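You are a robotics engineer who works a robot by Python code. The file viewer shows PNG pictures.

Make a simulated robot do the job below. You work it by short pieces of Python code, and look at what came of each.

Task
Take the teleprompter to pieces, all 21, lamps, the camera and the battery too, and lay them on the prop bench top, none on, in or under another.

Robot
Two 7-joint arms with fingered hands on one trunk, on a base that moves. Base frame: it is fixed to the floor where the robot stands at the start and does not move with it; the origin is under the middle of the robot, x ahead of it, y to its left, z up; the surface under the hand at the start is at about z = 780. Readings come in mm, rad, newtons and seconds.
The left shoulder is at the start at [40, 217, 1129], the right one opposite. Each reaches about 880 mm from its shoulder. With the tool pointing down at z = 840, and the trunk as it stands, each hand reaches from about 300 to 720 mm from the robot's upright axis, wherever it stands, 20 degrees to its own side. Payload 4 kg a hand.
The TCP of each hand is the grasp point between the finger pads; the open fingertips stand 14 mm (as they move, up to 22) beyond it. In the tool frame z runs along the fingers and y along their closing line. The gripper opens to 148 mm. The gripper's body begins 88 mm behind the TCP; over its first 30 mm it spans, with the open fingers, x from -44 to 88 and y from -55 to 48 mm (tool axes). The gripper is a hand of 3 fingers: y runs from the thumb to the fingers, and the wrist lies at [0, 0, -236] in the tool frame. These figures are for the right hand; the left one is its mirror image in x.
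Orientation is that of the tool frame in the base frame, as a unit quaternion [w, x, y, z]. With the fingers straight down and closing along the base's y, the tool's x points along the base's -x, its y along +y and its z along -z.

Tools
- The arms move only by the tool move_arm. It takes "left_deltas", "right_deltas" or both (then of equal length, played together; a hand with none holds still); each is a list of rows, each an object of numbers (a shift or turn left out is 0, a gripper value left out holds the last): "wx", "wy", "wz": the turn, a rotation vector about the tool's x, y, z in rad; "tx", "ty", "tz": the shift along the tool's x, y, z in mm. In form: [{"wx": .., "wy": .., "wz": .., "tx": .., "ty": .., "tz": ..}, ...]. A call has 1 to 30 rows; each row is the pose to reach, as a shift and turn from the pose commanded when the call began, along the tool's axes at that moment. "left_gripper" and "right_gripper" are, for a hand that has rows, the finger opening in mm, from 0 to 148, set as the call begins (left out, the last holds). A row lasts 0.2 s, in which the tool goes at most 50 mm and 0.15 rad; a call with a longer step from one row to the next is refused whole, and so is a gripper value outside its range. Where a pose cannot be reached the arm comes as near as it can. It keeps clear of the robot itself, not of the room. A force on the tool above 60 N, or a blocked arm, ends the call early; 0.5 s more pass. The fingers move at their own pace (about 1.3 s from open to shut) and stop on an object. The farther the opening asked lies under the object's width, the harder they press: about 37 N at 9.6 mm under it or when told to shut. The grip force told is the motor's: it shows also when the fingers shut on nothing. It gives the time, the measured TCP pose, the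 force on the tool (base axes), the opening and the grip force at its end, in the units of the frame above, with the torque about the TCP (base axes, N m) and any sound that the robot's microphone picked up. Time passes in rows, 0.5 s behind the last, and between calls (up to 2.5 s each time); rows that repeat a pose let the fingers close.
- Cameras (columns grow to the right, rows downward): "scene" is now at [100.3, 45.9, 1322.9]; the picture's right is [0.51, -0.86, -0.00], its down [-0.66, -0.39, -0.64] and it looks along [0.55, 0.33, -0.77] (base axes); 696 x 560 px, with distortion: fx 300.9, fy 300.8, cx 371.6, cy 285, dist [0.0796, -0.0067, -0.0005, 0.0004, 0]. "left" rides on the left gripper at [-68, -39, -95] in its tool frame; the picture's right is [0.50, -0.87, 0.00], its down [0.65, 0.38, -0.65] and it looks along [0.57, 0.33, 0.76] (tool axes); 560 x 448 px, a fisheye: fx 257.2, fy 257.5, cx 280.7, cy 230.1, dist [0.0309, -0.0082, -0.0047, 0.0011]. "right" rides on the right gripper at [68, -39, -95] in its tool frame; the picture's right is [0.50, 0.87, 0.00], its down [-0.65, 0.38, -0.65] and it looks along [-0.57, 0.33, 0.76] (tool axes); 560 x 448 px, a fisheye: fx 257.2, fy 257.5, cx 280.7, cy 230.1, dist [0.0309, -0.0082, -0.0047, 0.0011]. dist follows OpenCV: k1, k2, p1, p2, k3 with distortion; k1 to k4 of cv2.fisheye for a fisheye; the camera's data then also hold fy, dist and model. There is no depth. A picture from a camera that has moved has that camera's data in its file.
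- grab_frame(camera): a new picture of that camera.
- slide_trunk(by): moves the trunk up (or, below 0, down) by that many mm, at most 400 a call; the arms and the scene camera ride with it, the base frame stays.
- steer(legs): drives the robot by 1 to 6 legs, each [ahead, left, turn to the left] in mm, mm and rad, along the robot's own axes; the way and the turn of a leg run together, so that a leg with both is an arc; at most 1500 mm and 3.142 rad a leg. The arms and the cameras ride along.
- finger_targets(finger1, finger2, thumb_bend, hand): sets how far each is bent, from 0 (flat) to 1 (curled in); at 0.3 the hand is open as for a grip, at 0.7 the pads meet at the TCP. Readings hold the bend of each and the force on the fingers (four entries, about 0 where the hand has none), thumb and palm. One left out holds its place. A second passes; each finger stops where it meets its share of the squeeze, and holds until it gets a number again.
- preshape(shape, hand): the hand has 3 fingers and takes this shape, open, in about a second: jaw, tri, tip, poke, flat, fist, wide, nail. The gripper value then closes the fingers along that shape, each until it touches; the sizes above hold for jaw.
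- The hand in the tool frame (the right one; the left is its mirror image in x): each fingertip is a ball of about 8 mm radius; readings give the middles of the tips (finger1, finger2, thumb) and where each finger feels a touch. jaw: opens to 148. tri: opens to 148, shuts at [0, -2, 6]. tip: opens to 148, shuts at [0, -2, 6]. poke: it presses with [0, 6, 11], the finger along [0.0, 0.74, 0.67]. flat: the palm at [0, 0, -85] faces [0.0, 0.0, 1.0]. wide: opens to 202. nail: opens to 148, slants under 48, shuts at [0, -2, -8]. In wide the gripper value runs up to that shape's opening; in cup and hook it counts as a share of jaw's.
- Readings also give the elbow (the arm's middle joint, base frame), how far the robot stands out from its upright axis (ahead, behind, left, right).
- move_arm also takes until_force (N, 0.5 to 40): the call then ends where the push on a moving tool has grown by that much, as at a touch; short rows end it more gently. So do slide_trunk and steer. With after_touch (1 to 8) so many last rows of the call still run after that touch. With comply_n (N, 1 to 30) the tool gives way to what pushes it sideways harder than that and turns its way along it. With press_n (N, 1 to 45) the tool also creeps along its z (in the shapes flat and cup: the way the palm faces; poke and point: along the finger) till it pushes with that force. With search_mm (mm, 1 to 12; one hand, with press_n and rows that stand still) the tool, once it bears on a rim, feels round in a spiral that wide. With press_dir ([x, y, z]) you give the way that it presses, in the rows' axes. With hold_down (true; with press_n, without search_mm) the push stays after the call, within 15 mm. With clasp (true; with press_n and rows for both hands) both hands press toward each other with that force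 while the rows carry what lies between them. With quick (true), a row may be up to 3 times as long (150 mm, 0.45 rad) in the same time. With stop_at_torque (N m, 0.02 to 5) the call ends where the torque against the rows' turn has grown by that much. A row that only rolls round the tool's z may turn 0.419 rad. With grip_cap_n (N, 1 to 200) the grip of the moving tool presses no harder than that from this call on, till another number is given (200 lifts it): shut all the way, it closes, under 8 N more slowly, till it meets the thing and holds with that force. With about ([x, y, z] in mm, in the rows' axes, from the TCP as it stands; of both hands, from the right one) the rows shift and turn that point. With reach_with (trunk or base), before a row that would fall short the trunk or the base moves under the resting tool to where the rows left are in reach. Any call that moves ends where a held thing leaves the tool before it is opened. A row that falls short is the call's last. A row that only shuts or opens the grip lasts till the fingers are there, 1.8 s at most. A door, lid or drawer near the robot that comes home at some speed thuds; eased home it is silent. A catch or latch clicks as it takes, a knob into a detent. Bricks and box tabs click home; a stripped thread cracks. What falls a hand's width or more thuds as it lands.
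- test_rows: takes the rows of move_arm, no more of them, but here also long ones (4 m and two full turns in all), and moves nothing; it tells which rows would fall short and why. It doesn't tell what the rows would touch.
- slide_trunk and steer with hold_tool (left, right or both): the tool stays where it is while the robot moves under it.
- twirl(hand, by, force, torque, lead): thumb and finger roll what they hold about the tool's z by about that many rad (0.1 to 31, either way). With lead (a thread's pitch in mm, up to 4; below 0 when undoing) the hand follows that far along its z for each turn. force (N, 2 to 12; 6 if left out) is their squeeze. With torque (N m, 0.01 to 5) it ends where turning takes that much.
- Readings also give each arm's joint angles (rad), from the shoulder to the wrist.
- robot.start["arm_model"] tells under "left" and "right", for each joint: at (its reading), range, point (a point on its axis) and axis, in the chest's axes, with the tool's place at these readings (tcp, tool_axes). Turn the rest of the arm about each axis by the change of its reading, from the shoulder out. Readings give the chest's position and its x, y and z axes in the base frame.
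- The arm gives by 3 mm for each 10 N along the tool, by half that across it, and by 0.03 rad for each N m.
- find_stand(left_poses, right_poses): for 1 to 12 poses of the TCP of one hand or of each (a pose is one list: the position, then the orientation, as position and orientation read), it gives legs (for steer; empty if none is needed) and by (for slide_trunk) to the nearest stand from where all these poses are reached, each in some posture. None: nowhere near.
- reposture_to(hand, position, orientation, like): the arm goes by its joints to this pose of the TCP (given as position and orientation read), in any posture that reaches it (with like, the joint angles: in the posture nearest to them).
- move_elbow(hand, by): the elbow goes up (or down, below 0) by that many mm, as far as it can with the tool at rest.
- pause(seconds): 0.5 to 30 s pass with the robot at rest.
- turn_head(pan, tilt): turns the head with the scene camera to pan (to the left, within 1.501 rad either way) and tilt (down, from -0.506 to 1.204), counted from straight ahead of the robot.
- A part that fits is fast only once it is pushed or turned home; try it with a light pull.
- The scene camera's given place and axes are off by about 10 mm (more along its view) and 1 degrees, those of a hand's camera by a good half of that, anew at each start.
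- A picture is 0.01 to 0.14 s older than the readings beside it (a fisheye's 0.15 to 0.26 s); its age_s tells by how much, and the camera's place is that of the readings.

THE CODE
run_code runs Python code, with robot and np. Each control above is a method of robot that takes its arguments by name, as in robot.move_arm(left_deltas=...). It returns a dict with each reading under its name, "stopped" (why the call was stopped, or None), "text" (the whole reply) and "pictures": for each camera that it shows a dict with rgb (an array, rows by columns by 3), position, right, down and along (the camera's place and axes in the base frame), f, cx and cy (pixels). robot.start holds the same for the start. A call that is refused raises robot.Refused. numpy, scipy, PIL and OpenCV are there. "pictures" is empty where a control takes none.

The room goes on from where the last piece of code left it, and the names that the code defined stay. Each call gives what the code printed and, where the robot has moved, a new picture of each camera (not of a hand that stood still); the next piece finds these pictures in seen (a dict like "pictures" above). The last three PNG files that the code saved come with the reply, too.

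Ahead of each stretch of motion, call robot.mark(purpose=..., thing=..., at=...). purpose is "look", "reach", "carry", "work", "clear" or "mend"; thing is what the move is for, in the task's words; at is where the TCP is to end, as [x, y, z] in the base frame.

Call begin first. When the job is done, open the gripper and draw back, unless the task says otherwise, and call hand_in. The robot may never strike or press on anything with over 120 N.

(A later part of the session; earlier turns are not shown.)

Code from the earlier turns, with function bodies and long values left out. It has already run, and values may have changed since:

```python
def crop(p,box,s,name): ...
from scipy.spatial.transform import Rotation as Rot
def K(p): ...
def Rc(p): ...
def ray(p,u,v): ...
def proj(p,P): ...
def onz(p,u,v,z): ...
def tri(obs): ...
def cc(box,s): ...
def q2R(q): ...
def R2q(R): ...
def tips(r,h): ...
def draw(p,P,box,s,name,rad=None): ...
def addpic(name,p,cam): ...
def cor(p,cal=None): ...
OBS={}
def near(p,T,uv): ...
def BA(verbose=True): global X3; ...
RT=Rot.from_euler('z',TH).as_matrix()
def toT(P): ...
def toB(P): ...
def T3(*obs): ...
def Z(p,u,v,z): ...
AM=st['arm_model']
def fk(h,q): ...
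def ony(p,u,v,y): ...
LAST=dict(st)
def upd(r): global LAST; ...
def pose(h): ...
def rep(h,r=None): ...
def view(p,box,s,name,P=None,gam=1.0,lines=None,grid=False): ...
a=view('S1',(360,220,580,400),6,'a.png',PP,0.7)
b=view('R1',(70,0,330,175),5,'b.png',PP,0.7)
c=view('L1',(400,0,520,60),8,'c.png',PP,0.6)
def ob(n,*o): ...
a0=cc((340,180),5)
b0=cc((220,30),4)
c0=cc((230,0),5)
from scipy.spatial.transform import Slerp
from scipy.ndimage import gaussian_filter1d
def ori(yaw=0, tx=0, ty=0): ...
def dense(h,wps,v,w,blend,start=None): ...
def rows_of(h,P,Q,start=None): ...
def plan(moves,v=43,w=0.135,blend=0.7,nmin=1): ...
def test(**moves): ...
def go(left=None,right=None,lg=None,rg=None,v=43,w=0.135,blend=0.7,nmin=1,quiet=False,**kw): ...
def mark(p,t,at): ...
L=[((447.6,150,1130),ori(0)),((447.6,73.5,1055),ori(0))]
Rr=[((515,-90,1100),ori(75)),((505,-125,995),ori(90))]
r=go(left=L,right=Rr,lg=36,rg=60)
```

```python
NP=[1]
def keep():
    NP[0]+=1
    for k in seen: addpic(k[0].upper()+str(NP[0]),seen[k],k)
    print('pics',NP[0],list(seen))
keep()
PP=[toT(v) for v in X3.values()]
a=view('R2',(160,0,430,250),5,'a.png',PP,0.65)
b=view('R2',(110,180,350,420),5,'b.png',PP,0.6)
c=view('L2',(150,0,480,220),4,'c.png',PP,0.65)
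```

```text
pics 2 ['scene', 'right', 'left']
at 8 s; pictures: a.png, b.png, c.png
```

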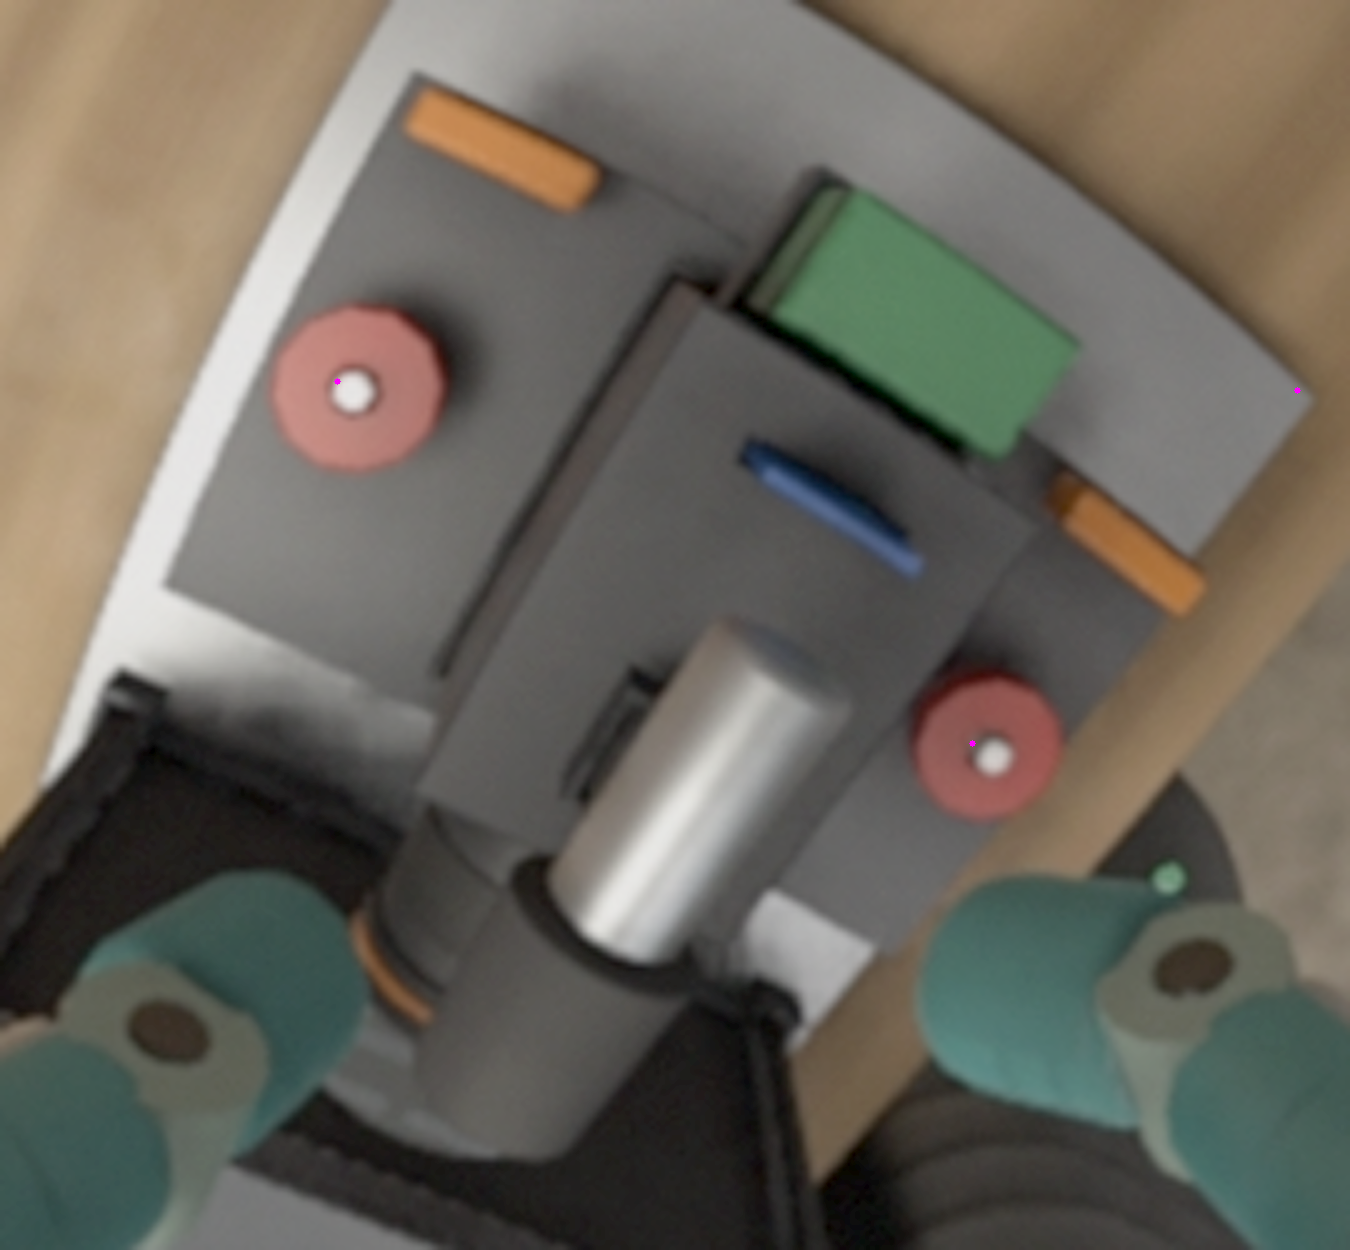

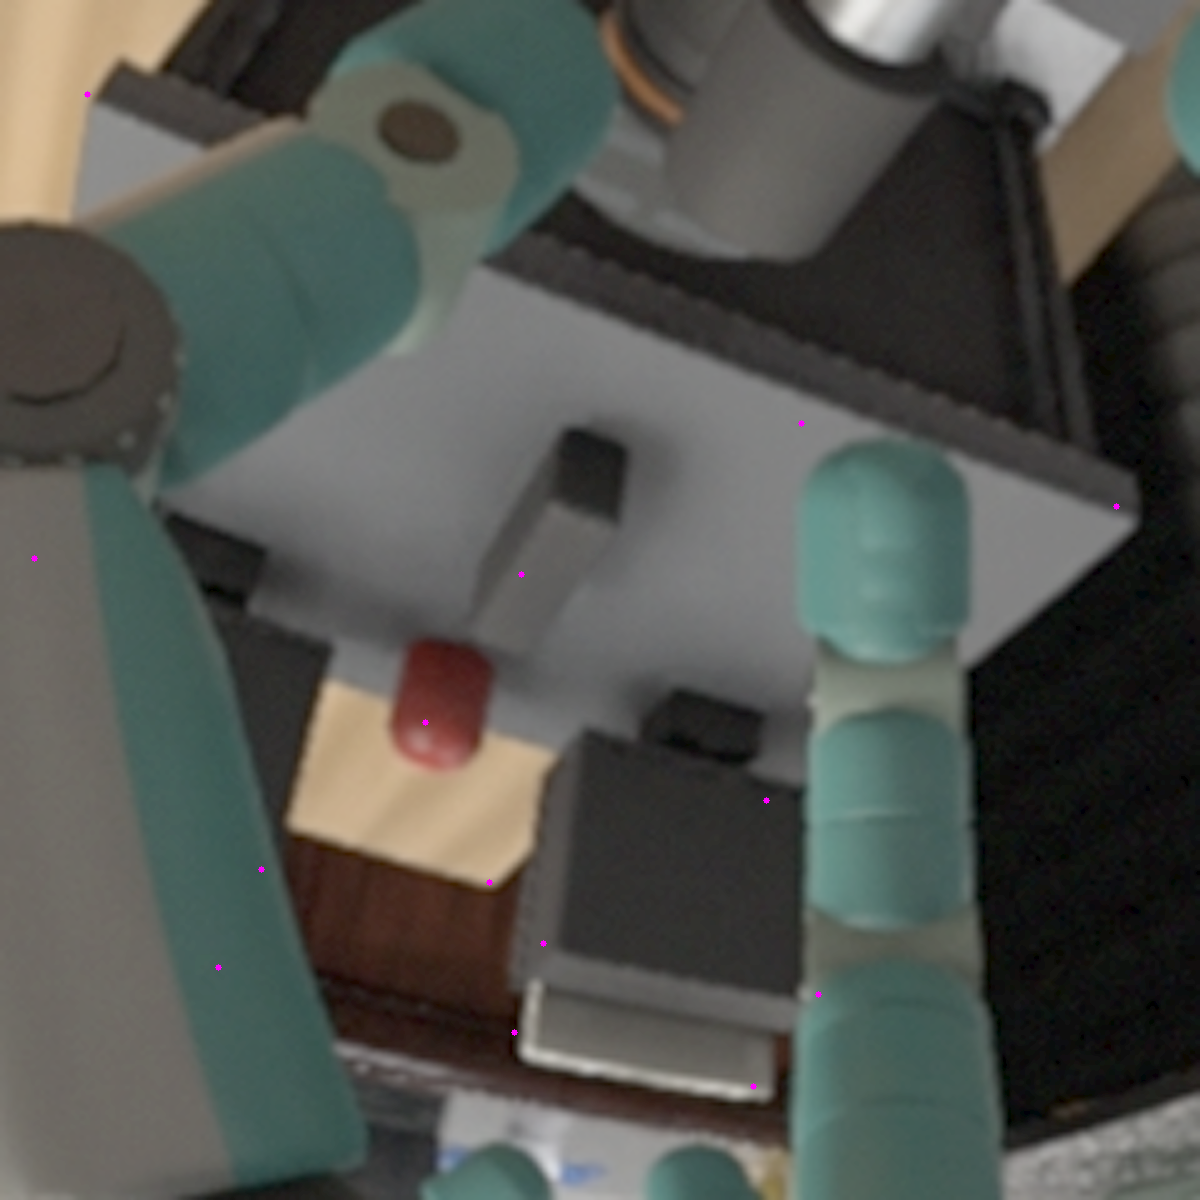

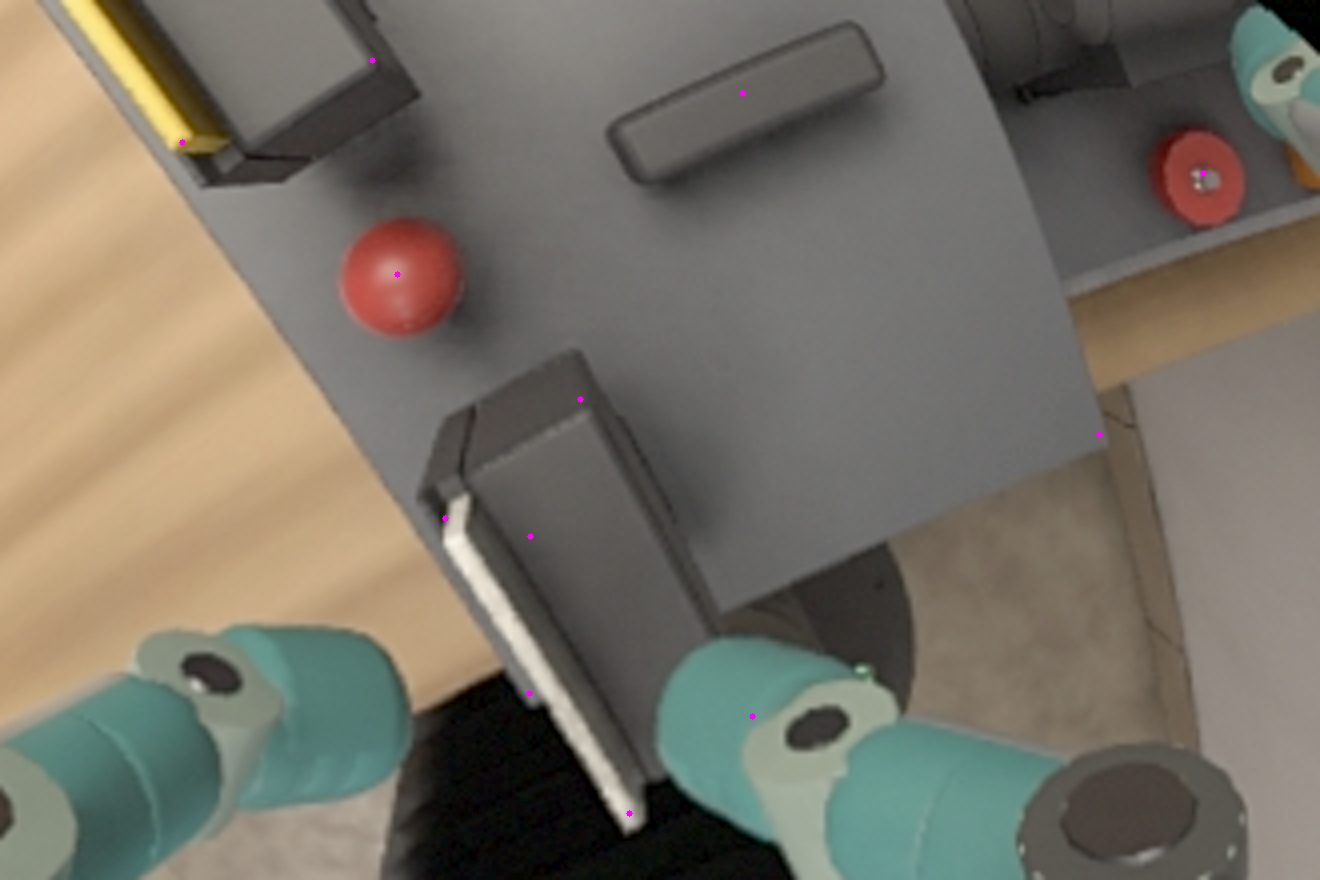

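```python
ob('nut far',('R2',*a(353,391))); ob('nut near',('R2',*a(992,756)),('L2',*c(1207,180)))
ob('base near right',('R2',*a(1314,400)))
ob('lid near right',('R2',*b(1138,522)),('L2',*c(1105,447)))
ob('lid far right',('R2',*b(95,105)))
ob('lid near left',('L2',*c(532,706)))
ob('white far',('R2',*b(524,1055)),('L2',*c(452,540)))
ob('white near',('R2',*b(768,1097)),('L2',*c(632,828)))
ob('yel near',('L2',*c(183,143)))
ob('lampF nb',('L2',*c(375,63)))
ob('lampN fb',('L2',*c(588,410)),('R2',*b(558,955)))
ob('handle',('L2',*c(748,100)))
a1=cc((360,220),6); b1=cc((70,0),5); a3=cc((430,250),9); c3=cc((245,60),8)
ob('sled near front',('S0',*a0(580,820)),('R0',*b0(533,222)),('S1',*a1(752,855)),('R2',*a(893,955)))
ob('batt near back',('S0',*a3(950,522)),('S1',*a1(1102,540)),('R2',*a(1082,347)))
ob('batt far back',('S0',*a3(932,380)),('S1',*a1(1047,458)),('R2',*a(862,190)),('R0',*c3(95,697)))
ob('batt near front',('S0',*a3(825,515)),('R2',*a(1003,460)),('R0',*c3(262,507)))
ob('cam near back',('S0',*a3(820,528)),('S1',*a1(1040,562)),('R2',*a(1040,525)))
ob('card far',('S0',*a3(762,315)),('R2',*a(757,468)),('R0',*c3(333,740)))
ob('card near',('S0',*a3(770,412)),('S1',*a1(992,490)),('R2',*a(919,570)))
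ob('orange near',('S0',*a0(886,805)),('R0',*b0(250,217)),('R2',*a(1135,553)),('S1',*a1(1068,750)))
ob('orange far',('R0',*c3(166,838)),('R2',*a(498,153)),('R1',*b1(88,243)))
ob('mic back',('R2',*a(785,668)),('S1',*a1(955,440)),('S0',*a3(715,293)))
BA(False)
def showX(keys=None):
    for k,v in X3.items():
        if keys is None or k in keys: print(k,toT(v),[round(float(np.linalg.norm(proj(cor(p),v)[0]-[u,w])),1) for p,u,w in OBS[k]])
showX()
```

```text
scene [-0.6 -0.7  0.8] [  3.6  -3.4 -20.5]
left [0.  0.2 0.4] [-0.8  5.4  1.7]
right [-0.6  0.1 -0.4] [-3.5 -7.3  3.7]
nut near [ 434.8 -148.9  854.7] [0.6, 0.4, 0.6, 0.2, 0.5, 0.2]
lid near right [405.2 -52.2 937.4] [0.5, 0.6, 1.0, 0.3, 0.8, 0.4]
lid far right [600.3 -53.5 937.7] [0.2, 1.3, 0.6, 0.2, 0.8]
lid near left [406.1  95.5 937.6] [0.5, 0.3, 0.6, 0.2, 0.2, 1.2, 0.7]
lid far left [601.7  94.  936.7] [0.3, 0.3, 0.2, 0.3]
base near right [ 394.7 -256.6  793.8] [0.7, 0.2, 0.4, 0.5]
base near left [395.7 101.3 792.5] [0.6, 0.5, 0.5, 0.8]
handle [504.   -3.4 956.4] [1.4, 1.4, 0.5, 0.6, 0.8, 0.0]
yel far [ 588.8   68.8 1020.9] [0.2, 0.5, 0.5, 0.4, 0.2]
white near [ 419.5   69.5 1022. ] [0.8, 1.0, 0.2, 0.4, 0.6, 0.5]
T far left [944.6 619.4 778.1] [0.8, 0.7, 0.6, 2.7]
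T far right [ 941.7 -441.5  782.3] [0.4, 0.4]
T near right [ 349.3 -432.2  784.2] [0.2, 0.2]
nut far [ 571.7 -149.7  852.3] [0.5, 0.8, 0.2]
yel near [ 535.2   68.8 1020.9] [0.4, 1.4, 0.4, 0.1, 0.4]
white far [ 473.3   69.4 1021.3] [1.1, 1.6, 0.3, 0.1, 0.6, 0.5]
lampF nb [ 532.5   45.7 1006.1] [0.5, 0.9, 0.3, 0.1, 0.4]
lampF fb [ 591.    45.9 1006.1] [0.6, 0.2, 0.1, 0.1]
lampN nb [ 416.6   46.3 1005.4] [0.6, 0.2, 0.4]
lampN fb [ 476.2   46.4 1005.9] [0.2, 0.3, 0.1, 0.6, 0.2, 0.3]
tally [503.9  66.7 956.5] [0.1, 0.0]
T near left [351.7 621.4 782.3] [0.4, 0.6, 0.5]
sled near front [414.9 -94.6 838.1] [0.2, 0.1, 0.5, 0.2]
batt near back [ 484.  -217.   898.9] [0.1, 0.3, 0.2]
batt far back [ 521.6 -217.5  898.3] [0.4, 0.5, 0.1, 0.0]
batt near front [ 482.9 -196.2  896.5] [1.0, 0.6, 0.5]
cam near back [ 474.3 -191.7  901.6] [0.4, 0.7, 0.5]
card far [ 515.6 -177.6  915.6] [0.5, 0.2, 0.5]
card near [ 490.3 -177.5  916.7] [0.6, 1.0, 0.1]
orange near [ 436.3 -198.3  854.4] [0.2, 0.1, 0.3, 0.7]
orange far [ 570.  -198.1  848.6] [0.8, 0.3, 0.4]
mic back [ 502.5 -160.3  933.5] [0.7, 2.3, 1.2]
at 8 s; pictures: none, as the robot has not moved
```

```python
def grip(h,val,cap=None,n=1,**kw):
    a={h+'_deltas':[{}]*n,h+'_gripper':float(val)}
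    if cap: a['grip_cap_n']=cap
    r=upd(robot.move_arm(**a,**kw)); rep(h); print('   tips',r[h+'_fingertips']); return r
mark('reach','white lamp gel',(446.4,72.7,1022))
r=go(left=[((446.4,72.7,1022),ori(0))],v=15,blend=0.5)
r=grip('left',0,cap=10)
```

```text
left p [ 445.4   71.7 1020.7] z [-0.001, 0.008, -1.0] y [-0.006, 1.0, 0.008] F [ 0.2 -0.6 -0.1] open 35.6 grip 0.0 stop None
   elbow [ 425.1  351.3 1229.1] q [1.848, -0.016, -1.485, 1.576, -1.974, 2.033, -0.627] ff [0.0, 0.0, 0.0, 0.0, 0.5, 0.0] t 9.5
   >> left_touch: [-, -, [-3.4, -27.2, 13.9]]
left p [ 445.4   71.6 1020.5] z [-0.003, 0.007, -1.0] y [-0.002, 1.0, 0.007] F [-0.5 -0.5 -0.7] open 18.8 grip 9.9 stop None
   elbow [ 425.1  351.3 1229.1] q [1.847, -0.012, -1.484, 1.58, -1.974, 2.03, -0.625] ff [0.1, 0.0, 0.0, 0.0, 7.7, 0.0] t 14.6
   >> left_touch: [-, -, [-1.8, -27.3, 14.3]]
   tips [[-6.1, 2.7, 5.0], [5.6, 3.3, 4.9], [-0.3, -26.2, 6.0]]
at 15 s; pictures: scene, left
```

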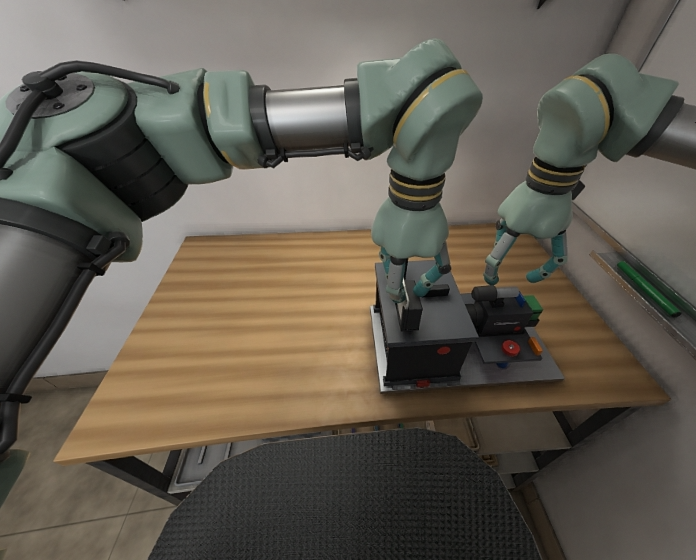

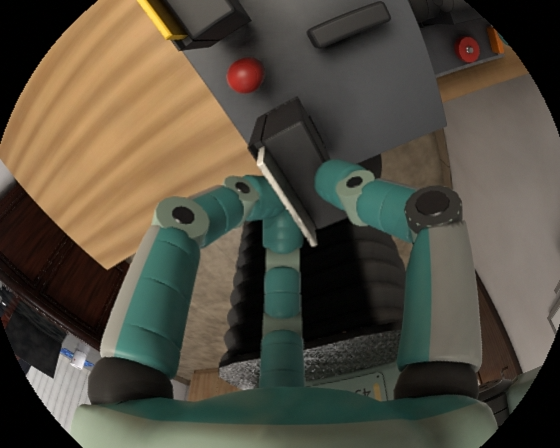

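```python
keep()
PP=[toT(v) for v in X3.values()]
c=view('L3',(190,60,400,290),6,'c.png',PP+list(toT(tips(LAST,'left'))),0.65)
a=view('S3',(360,240,470,345),10,'a.png',PP+list(toT(tips(LAST,'left'))),0.65)
print(toT(tips(LAST,'left')))
print(LAST['text'])
```

```text
pics 3 ['scene', 'right', 'left']
[[ 451.4   74.3 1015.5]
 [ 439.7   74.9 1015.6]
 [ 445.7   45.4 1014.3]]
time_s: 14.6
left_position: [400.0, 208.5, 1020.5]
left_orientation: [-0.002, -0.161, 0.987, 0.003]
left_force: [-0.3, -0.6, -0.7]
left_mean force: [0.15, -0.48, -0.23]
left_torque: [-0.12, -0.04, -0.01]
left_opening: 18.8
left_gripper_force: 9.9
left_shape: jaw
left_bend: [0.71, 0.71, 0.6]
left_finger forces: [0.1, 0.0, 0.0, 0.0, 7.7, 0.0]
left_fingertips: [[-6.1, 2.7, 5.0], [5.6, 3.3, 4.9], [-0.3, -26.2, 6.0]]
left_touch: [-, -, [-1.8, -27.3, 14.3]]
left_joint angles: [1.847, -0.012, -1.484, 1.58, -1.974, 2.03, -0.625]
left_elbow: [292.5, 467.5, 1229.1]
right_position: [518.1, 40.8, 996.4]
right_orientation: [-0.001, 0.811, -0.585, -0.002]
right_force: [-0.2, -0.5, -0.6]
right_mean force: [0.0, -0.09, 0.1]
right_torque: [0.02, -0.02, 0.03]
right_opening: 59.5
right_gripper_force: 0.1
right_shape: jaw
right_bend: [0.54, 0.54, 0.54]
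right_finger forces: [0.1, 0.1, 0.0, 0.1, 0.1, 0.1]
right_fingertips: [[31.9, 19.1, 5.5], [-33.2, 19.6, 6.0], [-0.2, -38.1, 6.5]]
right_joint angles: [1.854, 0.927, -1.618, 1.826, -2.077, 2.096, 0.188]
right_elbow: [393.0, -208.3, 1195.8]
left joints allow a turn about the tool's z of: [2.443, -4.189]
trunk travel left (down, up): [-299.0, 206.0]
robot x, y, heading: [-19.1, 171.2, 0.315]
stands out: [546.0, 276.0, 276.0, 562.0]
chest position: [-15.1, 171.7, 1126.9]
chest axes: [[0.9504, 0.3111, -0.0046], [-0.3111, 0.9504, 0.0019], [0.005, -0.0004, 1.0]]
head pan, tilt: [-0.099, 0.798]
at 15 s; pictures: c.png, a.png
```

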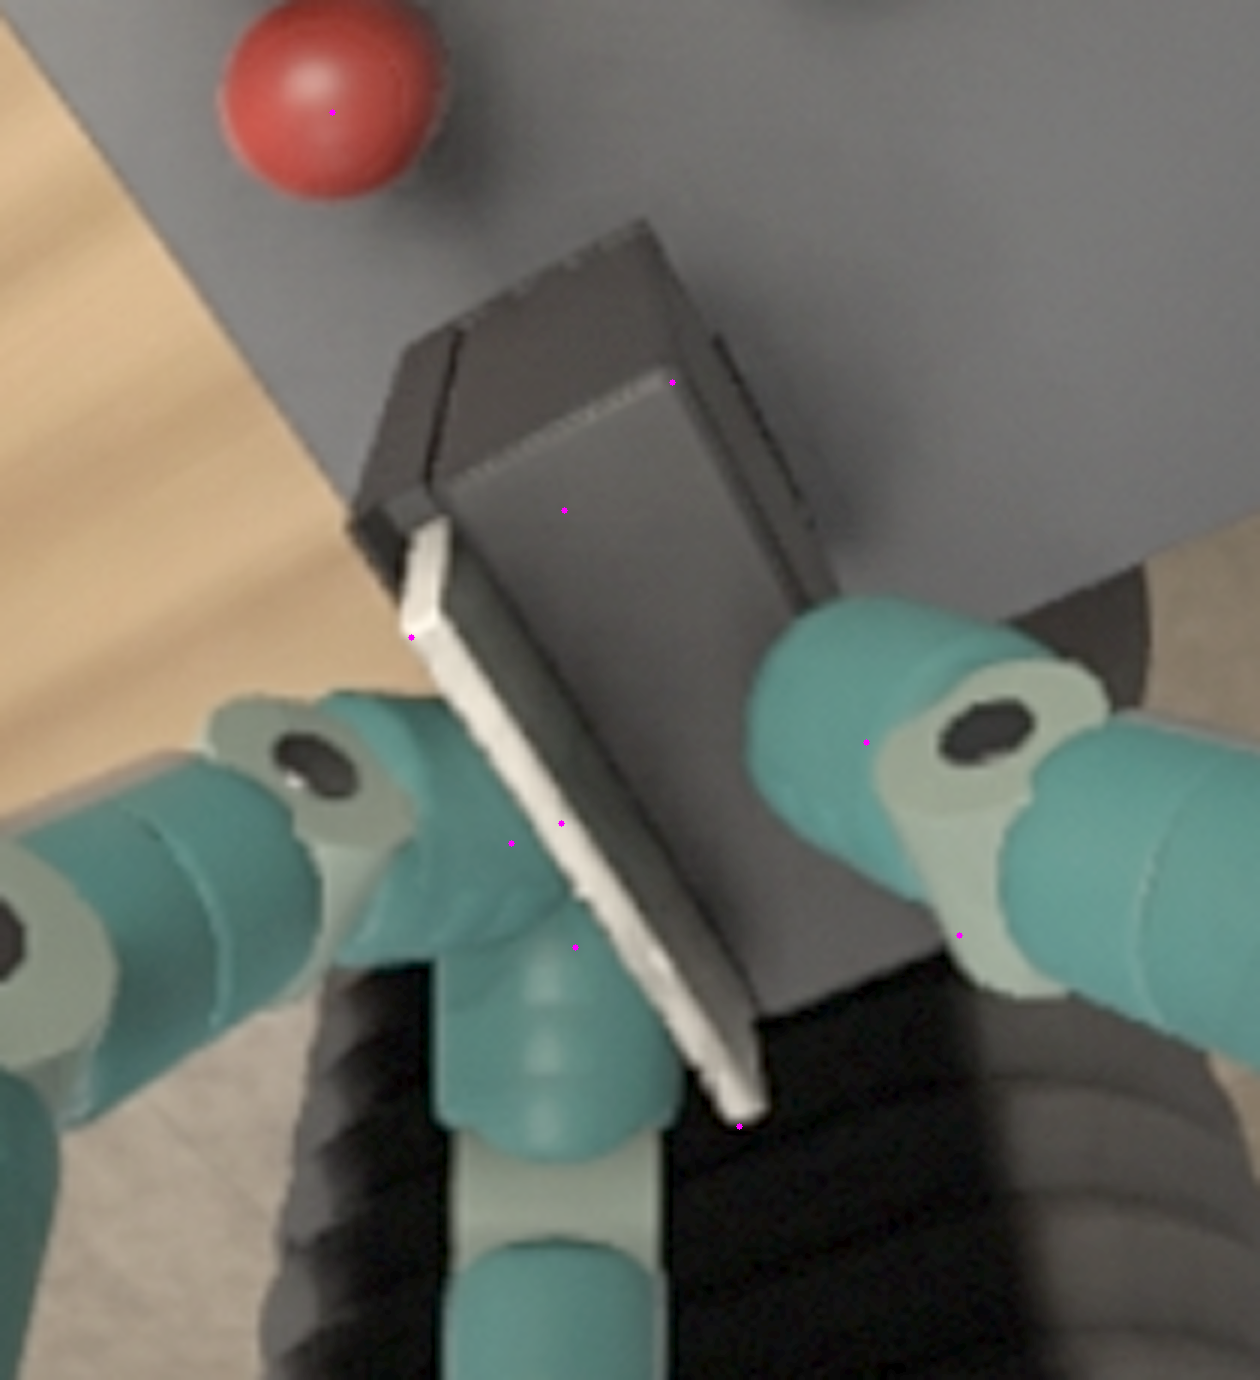

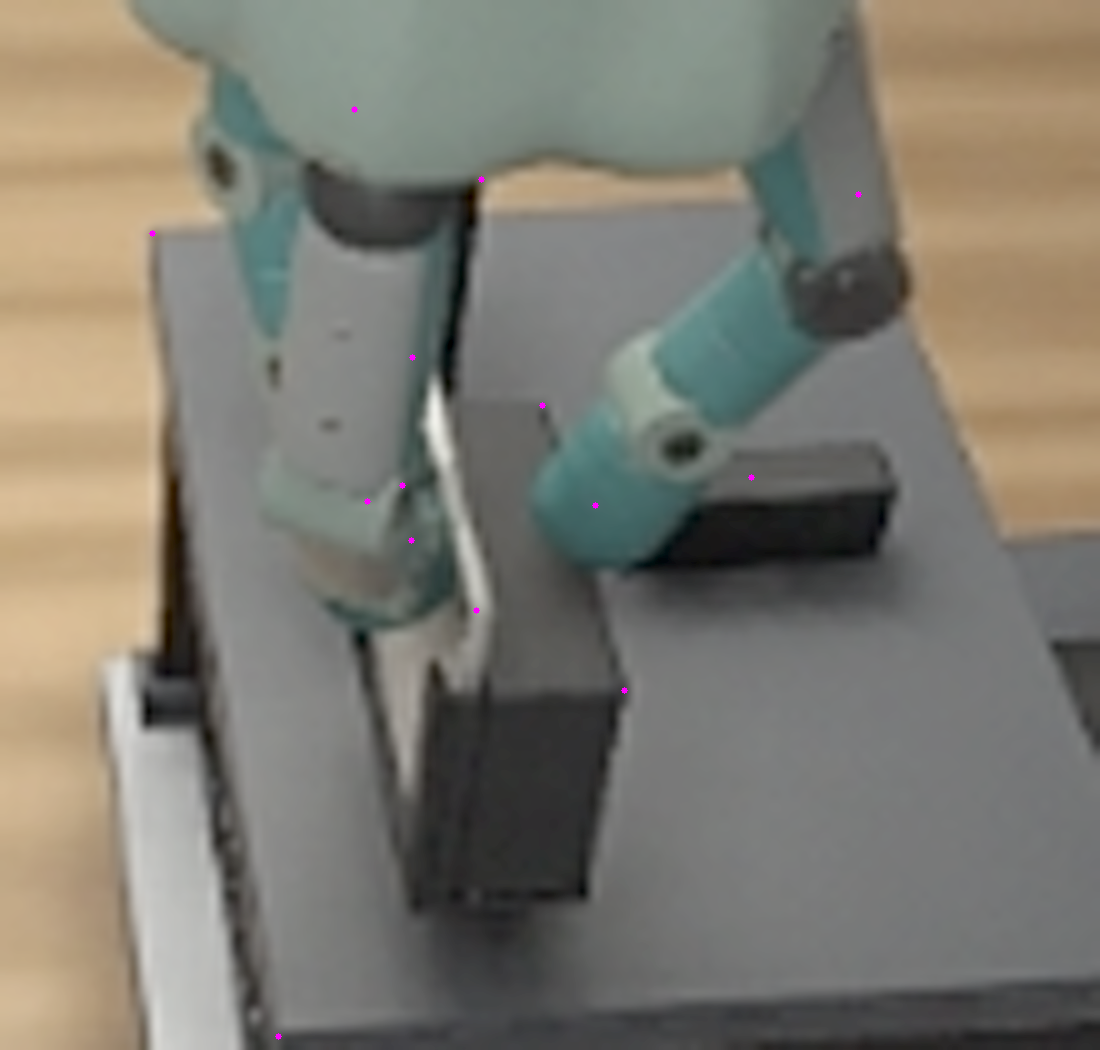

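```python
mark('mend','white lamp gel',(446,71.5,1023.3))
r=go(left=[((446,71.5,1023.3),ori(0))],lg=28,v=15,blend=0.3,nmin=2)
r=grip('left',0,cap=10)
print(r['left_mean force'],r['left_torque'])
```

```text
left p [ 444.9   72.8 1024.7] z [0.006, -0.003, -1.0] y [-0.004, 1.0, -0.003] F [ 0.4  0.3 -0.1] open 28.5 grip 0.2 stop None
   elbow [ 424.3  350.4 1231.9] q [1.852, -0.005, -1.475, 1.59, -1.974, 2.028, -0.618] ff [0.0, 0.0, 0.0, 0.1, 0.0, 0.0] t 15.9
left p [ 445.6   73.4 1024.1] z [0.006, -0.003, -1.0] y [-0.002, 1.0, -0.003] F [ 0.4 -0.4  0. ] open 4.4 grip 9.6 stop None
   elbow [ 424.1  351.2 1231.5] q [1.852, -0.007, -1.475, 1.588, -1.974, 2.028, -0.618] ff [7.6, 7.9, 0.1, 0.1, 9.2, 0.0] t 17.6
   >> left_touch: [[-3.5, 0.9, 4.7], [4.1, 1.1, 4.9], [0.3, -4.7, 5.3]]
   tips [[-5.6, 3.7, 5.3], [6.6, 3.7, 4.7], [-0.7, -10.5, 5.2]]
[-0.06, 0.05, 0.35] [-0.02, -0.03, 0.03]
at 18 s; pictures: scene, left
```

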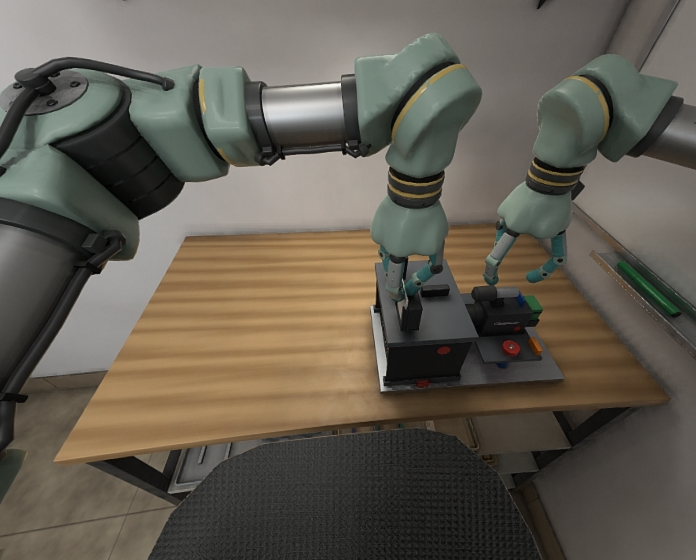

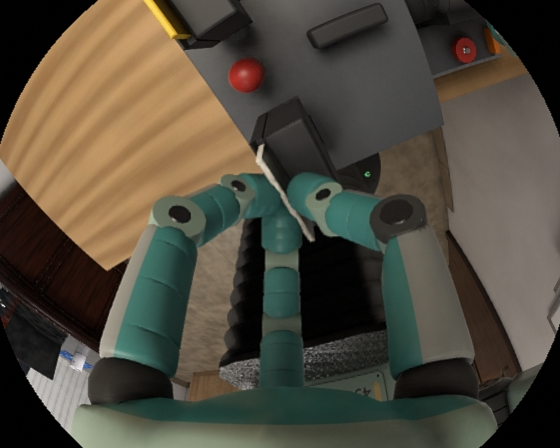

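```python
CMD={}
def base(h): return CMD.get(h) or pose(h)
def blendcmd(h,tgt,r,g=0.35):
    p,R=pose(h)
    if r['stopped'] or tgt is None: CMD[h]=(p,R); return
    q,S=tgt
    if np.linalg.norm(p-q)>6: CMD[h]=(q,S); print('  !! off target',h,p-q); return
    if np.linalg.norm(r[h+'_force'])>4: g=0
    dv=Rot.from_matrix(S.T@R).as_rotvec()
    CMD[h]=(q+g*(p-q),S@Rot.from_rotvec(g*dv).as_matrix())
def plan(moves,v=43,w=0.135,blend=0.7,nmin=1):
    D={h:dense(h,wps,v,w,blend,base(h)) for h,wps in moves.items()}
    n=max(nmin,int(np.ceil(max(d[2] for d in D.values()))))
    out={}
    for h,(P,Q,T) in D.items():
        i=np.round(np.arange(1,n+1)/n*(len(P)-1)).astype(int); out[h]=(P[i],Q[i])
    return out,n
def test(**moves):
    pl,n=plan(moves); i=np.unique(np.round(np.linspace(0,n-1,min(n,30))).astype(int))
    r=robot.test_rows(**{h+'_deltas':rows_of(h,P[i],Q[i],base(h)) for h,(P,Q) in pl.items()}); print(n,'rows:',[l for l in r['text'].split('\n') if 'fingertips at' not in l]); return r
def go(left=None,right=None,lg=None,rg=None,v=43,w=0.135,blend=0.7,nmin=1,quiet=False,**kw):
    moves={h:m for h,m in (('left',left),('right',right)) if m is not None}
    pl,n=plan(moves,v,w,blend,nmin)
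    nc=int(np.ceil(n/30)); edges=np.round(np.linspace(0,n,nc+1)).astype(int)
    for s,e in zip(edges[:-1],edges[1:]):
        args={h+'_deltas':rows_of(h,P[s:e],Q[s:e],base(h)) for h,(P,Q) in pl.items()}
        if lg is not None and s==0: args['left_gripper']=float(lg)
        if rg is not None and s==0: args['right_gripper']=float(rg)
        r=upd(robot.move_arm(**args,**kw))
        for h,(P,Q) in pl.items(): blendcmd(h,(P[e-1],Rot.from_quat(Q[e-1]).as_matrix()),r)
        if r['stopped']: break
    if not quiet or r['stopped']:
        for h in moves: rep(h)
    return r
def rel(h,d,v=None):
    p,R=base(h); return (p+np.array(d,float),R) if v is None else (p+np.array(d,float),R,v)
mark('carry','white lamp gel',(445.6,73,1090))
r=go(left=[rel('left',(0,0,15),8),rel('left',(0,0,66),18)])
keep()
def elev(e,yaw=90):  # fingers side down, tool e degrees over the horizontal
    return ori(yaw,tx=(90-e))
print(elev(30))
```

```text
left p [ 445.6   70.9 1091.2] z [0.006, -0.003, -1.0] y [-0.002, 1.0, -0.003] F [-0.1  0.8 -0.1] open 4.5 grip 9.4 stop None
   elbow [ 406.1  347.3 1279. ] q [1.991, -0.021, -1.452, 1.475, -1.89, 2.107, -0.735] ff [8.8, 9.3, 0.1, 0.1, 11.1, 0.0] t 19.5
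   >> left_touch: [[-3.9, 0.3, 5.1], [4.0, -0.2, 5.1], [0.2, -5.0, 5.4]]
pics 4 ['scene', 'right', 'left']
[[-0.  -0.5  0.9]
 [-1.   0.  -0. ]
 [ 0.  -0.9 -0.5]]
at 19 s; pictures: scene, left
```

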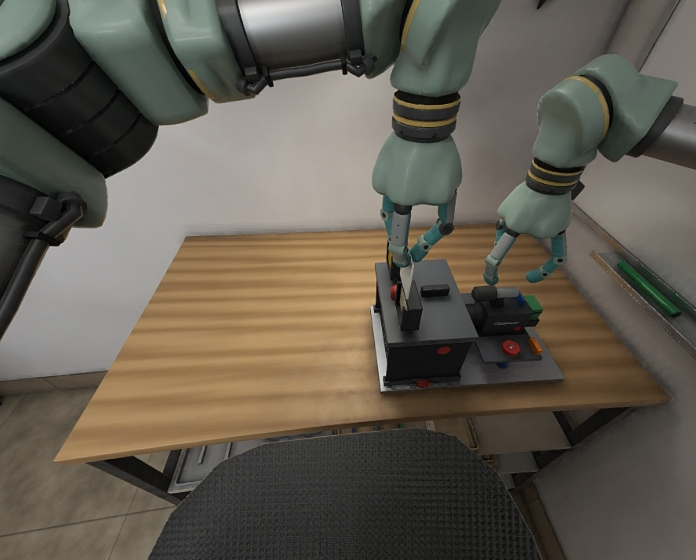

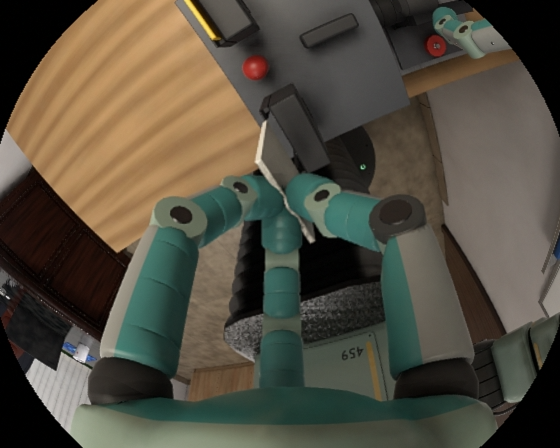

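```python
c=view('L4',(210,80,350,260),6,'c.png',None,0.65)
def onplane(p,u,v,P,n):
    o,d=ray(cor(p),u,v); o=toT(o);d=toT(d); return o+d*((np.array(P)-o)@n)/(d@np.array(n,float))
def intool(h,X):
    p,R=pose(h); return (np.array(X)-p)@R
p,R=pose('left')
for uv in [(257,162),(266,118),(312,240)]: print(intool('left',onplane('L4',*uv,p+R[:,1]*-2.3,R[:,1])))
L=[((470,170,1100),ori(15,8)),((590,500,930),ori(90,55)),((610,560,850),elev(30))]
r=test(left=L)
```

```text
[-29.   -2.3  63.1]
[-29.1  -2.3 126.2]
[22.2 -2.3 65.3]
19 rows: ['left hand would fall short: row 15, 16, 17, 18, 19 (row 15: joint 5 at its end (1 is at the shoulder); short by 20.0 mm and 0.07 rad; another posture of the arm reaches the last pose; with reach_with the robot looks for a place from which the rows are in reach)']
at 19 s; pictures: scene, c.png
```

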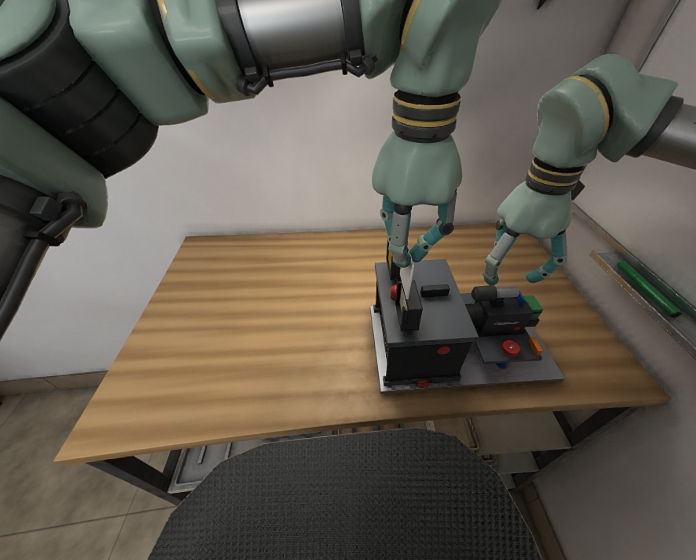

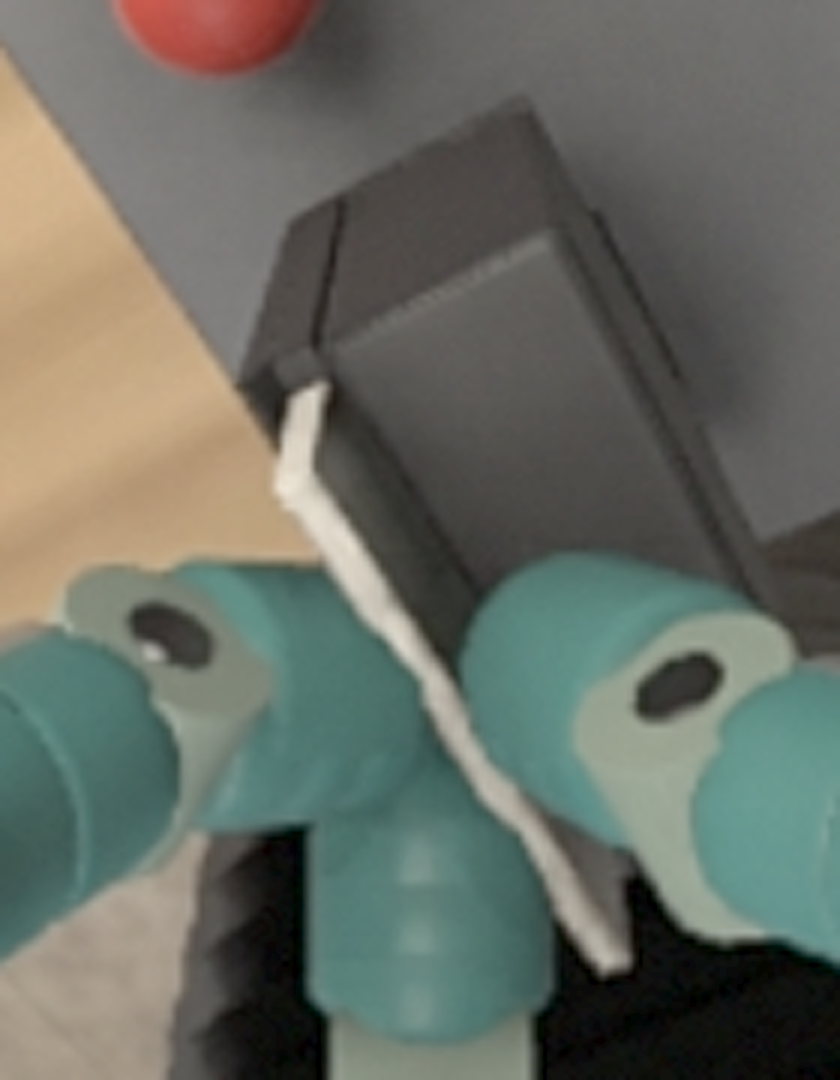

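```python
def chest():
    return toT(LAST['chest position']), RT.T@np.array(LAST['chest axes']).T
def fkT(h,q):
    c,C=chest(); p,R,P,A=fk(h,q); return c+C@p, C@R, c+P@C.T, A@C.T
def simik(h,wps,q=None,start=None,show=True):
    q=np.array(LAST[h+'_joint angles'] if q is None else q,float); lim=np.array(AM[h]['range'])
    P,Q,T=dense(h,wps,43,.135,.7,start or base(h)); idx=np.linspace(0,len(P)-1,int(T*3)+2).astype(int)
    worst=0; qs=[]; el=[]
    for i in idx:
        tR=Rot.from_quat(Q[i]).as_matrix()
        for it in range(4):
            p,R,Pj,A=fkT(h,q)
            e=np.r_[(P[i]-p)/300,Rot.from_matrix(tR@R.T).as_rotvec()]
            J=np.r_[np.cross(A,p-Pj).T/300,A.T]
            free=np.ones(7)
            for k in range(3):
                Jf=J*free; dq=Jf.T@np.linalg.solve(Jf@Jf.T+1e-4*np.eye(6),e)
                bad=((q+dq<lim[:,0]+.03)&(dq<0))|((q+dq>lim[:,1]-.03)&(dq>0))
                if not bad.any(): break
                free[bad]=0
            q=np.clip(q+dq,lim[:,0],lim[:,1])
        p,R,Pj,A=fkT(h,q); worst=max(worst,np.linalg.norm(P[i]-p)); qs.append(q.copy()); el.append(Pj[3])
    qs=np.array(qs); el=np.array(el); marg=np.minimum(qs-lim[:,0],lim[:,1]-qs).min(0)
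    if show: print('err %.1f'%worst,'q',np.round(q,2).tolist(),'margin',np.round(marg,2).tolist(),'elbow',el[-1],'minY %.0f minZ %.0f'%(el[:,1].min(),el[:,2].min()))
    return q,worst,marg,el
for pos in [(610,560),(480,560),(420,500),(600,450),(770,525),(770,360),(770,175)]:
    for yaw in (0,30,60,90,120):
        print(pos,yaw,end=' ')
        simik('left',[((470,170,1100),ori(yaw*.15,8)),((pos[0]-10,pos[1],900),ori(yaw,55)),((*pos,810),elev(30,yaw))])
```

```text
(610, 560) 0 err 29.7 q [1.13, 0.67, -0.76, 0.23, -2.1, 2.32, -2.87] margin [0.98, 0.39, 1.08, 0.19, 0.76, 0.52, 0.13] elbow [ 357.5  592.3 1022.4] minY 347 minZ 1022
(610, 560) 30 err 0.0 q [0.82, 1.03, -0.96, 1.01, -1.11, 1.28, -1.92] margin [0.98, 0.39, 1.11, 0.6, 0.94, 0.76, 1.08] elbow [243.4 682.4 999.5] minY 347 minZ 999
(610, 560) 60 err 0.0 q [0.61, 1.23, -0.97, 1.6, -1.29, 0.33, -0.82] margin [0.98, 0.39, 1.11, 0.44, 0.79, 0.76, 2.18] elbow [ 175.5  718.6 1019.8] minY 347 minZ 1020
(610, 560) 90 err 128.1 q [-0.8, 1.54, 0.37, 2.1, -2.83, 0.54, 0.92] margin [0.36, 0.39, 1.11, 0.28, 0.03, 0.76, 1.34] elbow [  97.4  748.4 1109.5] minY 347 minZ 1026
(610, 560) 120 err 40.0 q [1.82, 0.79, -2.41, 1.8, -2.83, 1.29, 1.59] margin [0.83, 0.39, 0.16, 0.21, 0.03, 0.76, 1.41] elbow [ 345.3  627.1 1174.7] minY 347 minZ 1129
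(480, 560) 0 err 0.0 q [0.94, 1.14, -1.26, 1.03, -1.17, 1.8, -2.52] margin [0.98, 0.39, 1.11, 0.53, 0.97, 0.76, 0.49] elbow [ 227.5  701.8 1030. ] minY 347 minZ 1030
(480, 560) 30 err 0.0 q [0.72, 1.42, -1.27, 1.54, -0.58, 0.91, -2.07] margin [0.98, 0.39, 1.11, 0.37, 0.95, 0.76, 0.93] elbow [ 139.3  739.7 1073.1] minY 347 minZ 1073
(480, 560) 60 err 0.2 q [0.83, 1.55, -1.56, 1.97, -1.78, -0.15, -0.05] margin [0.98, 0.39, 1.01, 0.17, 0.79, 0.76, 2.26] elbow [ 104.9  747.6 1105.1] minY 347 minZ 1105
(480, 560) 90 err 53.3 q [1.81, 1.67, -2.29, 2.18, -2.74, 0.53, 0.9] margin [0.25, 0.39, 0.27, 0.04, 0.13, 0.76, 2.1] elbow [  68.6  748.8 1107. ] minY 347 minZ 1095
(480, 560) 120 err 129.4 q [2.21, 0.92, -2.43, 2.47, -2.6, 1.69, 1.62] margin [0.6, 0.39, 0.13, 0.04, 0.26, 0.76, 1.38] elbow [ 281.5  659.4 1253.4] minY 347 minZ 1166
(420, 500) 0 err 0.0 q [0.78, 1.31, -1.23, 1.52, -0.99, 1.4, -2.26] margin [0.98, 0.39, 1.11, 0.41, 0.97, 0.76, 0.74] elbow [ 169.8  728.4 1049.9] minY 347 minZ 1050
(420, 500) 30 err 0.0 q [0.82, 1.53, -1.51, 1.89, -0.37, 0.58, -2.12] margin [0.98, 0.39, 1.06, 0.21, 0.94, 0.76, 0.88] elbow [ 110.4  746.8 1101.2] minY 347 minZ 1100
(420, 500) 60 err 24.3 q [1.76, 1.73, -2.44, 2.22, -2.59, 0.09, 0.56] margin [0.98, 0.39, 0.13, 0.03, 0.28, 0.76, 2.26] elbow [  44.6  747.  1099.7] minY 347 minZ 1087
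(420, 500) 90 err 118.9 q [-0.53, 1.37, 0.53, 2.46, -2.36, 1.19, 0.39] margin [0.51, 0.39, 0.07, 0.05, 0.5, 0.76, 2.2] elbow [  71.   744.2 1066.7] minY 347 minZ 1067
(420, 500) 120 err 128.2 q [2.04, 0.03, -2.5, 2.46, -2.4, 1.82, 2.43] margin [0.49, 0.39, 0.06, 0.06, 0.43, 0.76, 0.57] elbow [ 413.2  374.1 1271.3] minY 347 minZ 1189
(600, 450) 0 err 0.0 q [1.07, 0.75, -1.18, 0.73, -1.35, 1.81, -2.38] margin [0.98, 0.39, 1.11, 0.69, 0.97, 0.76, 0.63] elbow [ 334.2  610.2 1002.1] minY 347 minZ 1002
(600, 450) 30 err 0.0 q [0.69, 1.01, -0.86, 1.44, -1.26, 0.93, -1.47] margin [0.98, 0.39, 1.11, 0.56, 0.92, 0.76, 1.53] elbow [228.3 680.4 977.8] minY 347 minZ 978
(600, 450) 60 err 0.0 q [0.6, 1.12, -0.97, 1.87, -2.5, 0.43, 0.31] margin [0.98, 0.39, 1.11, 0.37, 0.37, 0.76, 2.26] elbow [194.7 700.6 989.2] minY 347 minZ 989
(600, 450) 90 err 118.4 q [1.67, 1.05, -1.85, 2.17, -2.83, 1.32, 0.98] margin [0.98, 0.39, 0.72, 0.2, 0.03, 0.76, 2.02] elbow [ 282.8  685.2 1142.2] minY 347 minZ 1081
(600, 450) 120 err 31.1 q [1.8, 0.35, -2.51, 1.87, -2.83, 1.6, 1.99] margin [0.82, 0.39, 0.06, 0.2, 0.03, 0.76, 1.02] elbow [ 422.1  488.4 1186.1] minY 347 minZ 1148
(770, 525) 0 err 133.8 q [1.37, 0.51, -1.06, 0.3, -1.87, 2.0, -2.4] margin [0.98, 0.39, 1.01, 0.27, 0.77, 0.76, 0.61] elbow [ 404.8  536.5 1077.5] minY 347 minZ 1078
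(770, 525) 30 err 36.8 q [1.07, 0.58, -0.61, 0.42, -1.71, 1.45, -1.98] margin [0.98, 0.39, 1.11, 0.05, 0.93, 0.76, 0.86] elbow [365.  567.9 999.8] minY 347 minZ 1000
(770, 525) 60 err 0.0 q [0.9, 0.72, -0.78, 0.9, -1.57, 0.76, -1.12] margin [0.98, 0.39, 1.11, 0.7, 0.79, 0.76, 1.88] elbow [317.2 605.9 965.8] minY 347 minZ 966
(770, 525) 90 err 121.3 q [0.42, 0.44, -0.01, 1.33, -2.82, 1.05, -0.37] margin [0.98, 0.39, 0.75, 0.61, 0.04, 0.76, 1.78] elbow [239.5 538.1 839.4] minY 347 minZ 839
(770, 525) 120 err 6.2 q [1.62, 0.42, -2.48, 1.22, -2.81, 1.04, 1.89] margin [0.98, 0.39, 0.09, 0.56, 0.04, 0.76, 1.11] elbow [ 418.8  512.1 1123. ] minY 347 minZ 1112
(770, 360) 0 err 92.1 q [1.17, 0.38, -0.94, 0.24, -1.54, 1.66, -2.25] margin [0.98, 0.39, 0.93, 0.21, 0.91, 0.76, 0.75] elbow [ 403.6  495.8 1009.1] minY 347 minZ 1008
(770, 360) 30 err 0.0 q [1.14, 0.36, -0.86, 0.36, -1.48, 1.29, -1.89] margin [0.98, 0.39, 1.11, 0.32, 0.9, 0.76, 1.11] elbow [ 402.2  490.3 1000.5] minY 347 minZ 998
(770, 360) 60 err 0.0 q [0.9, 0.6, -0.95, 1.24, -2.21, 0.6, -0.25] margin [0.98, 0.39, 1.11, 0.73, 0.54, 0.76, 2.26] elbow [335.  567.2 946. ] minY 347 minZ 946
(770, 360) 90 err 34.9 q [1.67, 0.45, -2.26, 1.44, -2.83, 0.83, 1.58] margin [0.98, 0.39, 0.3, 0.64, 0.03, 0.76, 1.42] elbow [ 415.9  518.8 1144.8] minY 347 minZ 1060
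(770, 360) 120 err 0.0 q [1.56, 0.14, -2.36, 1.19, -2.83, 1.35, 1.81] margin [0.98, 0.39, 0.2, 0.61, 0.03, 0.76, 1.19] elbow [ 440.5  411.2 1104.5] minY 347 minZ 1105
(770, 175) 0 err 50.6 q [1.27, 0.04, -0.92, 0.21, -1.68, 1.49, -2.02] margin [0.98, 0.39, 1.11, 0.17, 0.97, 0.76, 0.98] elbow [ 430.4  372.2 1035.9] minY 347 minZ 1036
(770, 175) 30 err 0.0 q [1.05, 0.18, -0.86, 0.69, -1.71, 0.94, -1.34] margin [0.98, 0.39, 1.11, 0.66, 0.82, 0.76, 1.66] elbow [401.  425.8 964.7] minY 347 minZ 965
(770, 175) 60 err 0.0 q [0.95, 0.27, -1.06, 1.21, -2.79, 0.72, 0.25] margin [0.98, 0.39, 1.11, 0.79, 0.07, 0.76, 2.26] elbow [377.5 454.6 932.9] minY 347 minZ 933
(770, 175) 90 err 0.8 q [1.63, -0.1, -2.53, 1.18, -2.83, 0.95, 2.0] margin [0.98, 0.3, 0.03, 0.73, 0.03, 0.76, 1.0] elbow [ 438.1  327.4 1123.6] minY 327 minZ 1094
(770, 175) 120 err 0.0 q [1.34, -0.31, -2.11, 0.55, -2.83, 1.43, 1.46] margin [0.98, 0.1, 0.46, 0.51, 0.03, 0.76, 1.54] elbow [ 403.4  247.3 1035.5] minY 247 minZ 1036
at 19 s; pictures: none, as the robot has not moved
```

```python
keep()
a=view('S5',(365,170,475,310),8,'a.png',list(toT(tips(LAST,'left'))),0.65)
p,R=pose('left')
```

```text
pics 5 ['scene', 'right', 'left']
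at 19 s; pictures: a.png
```

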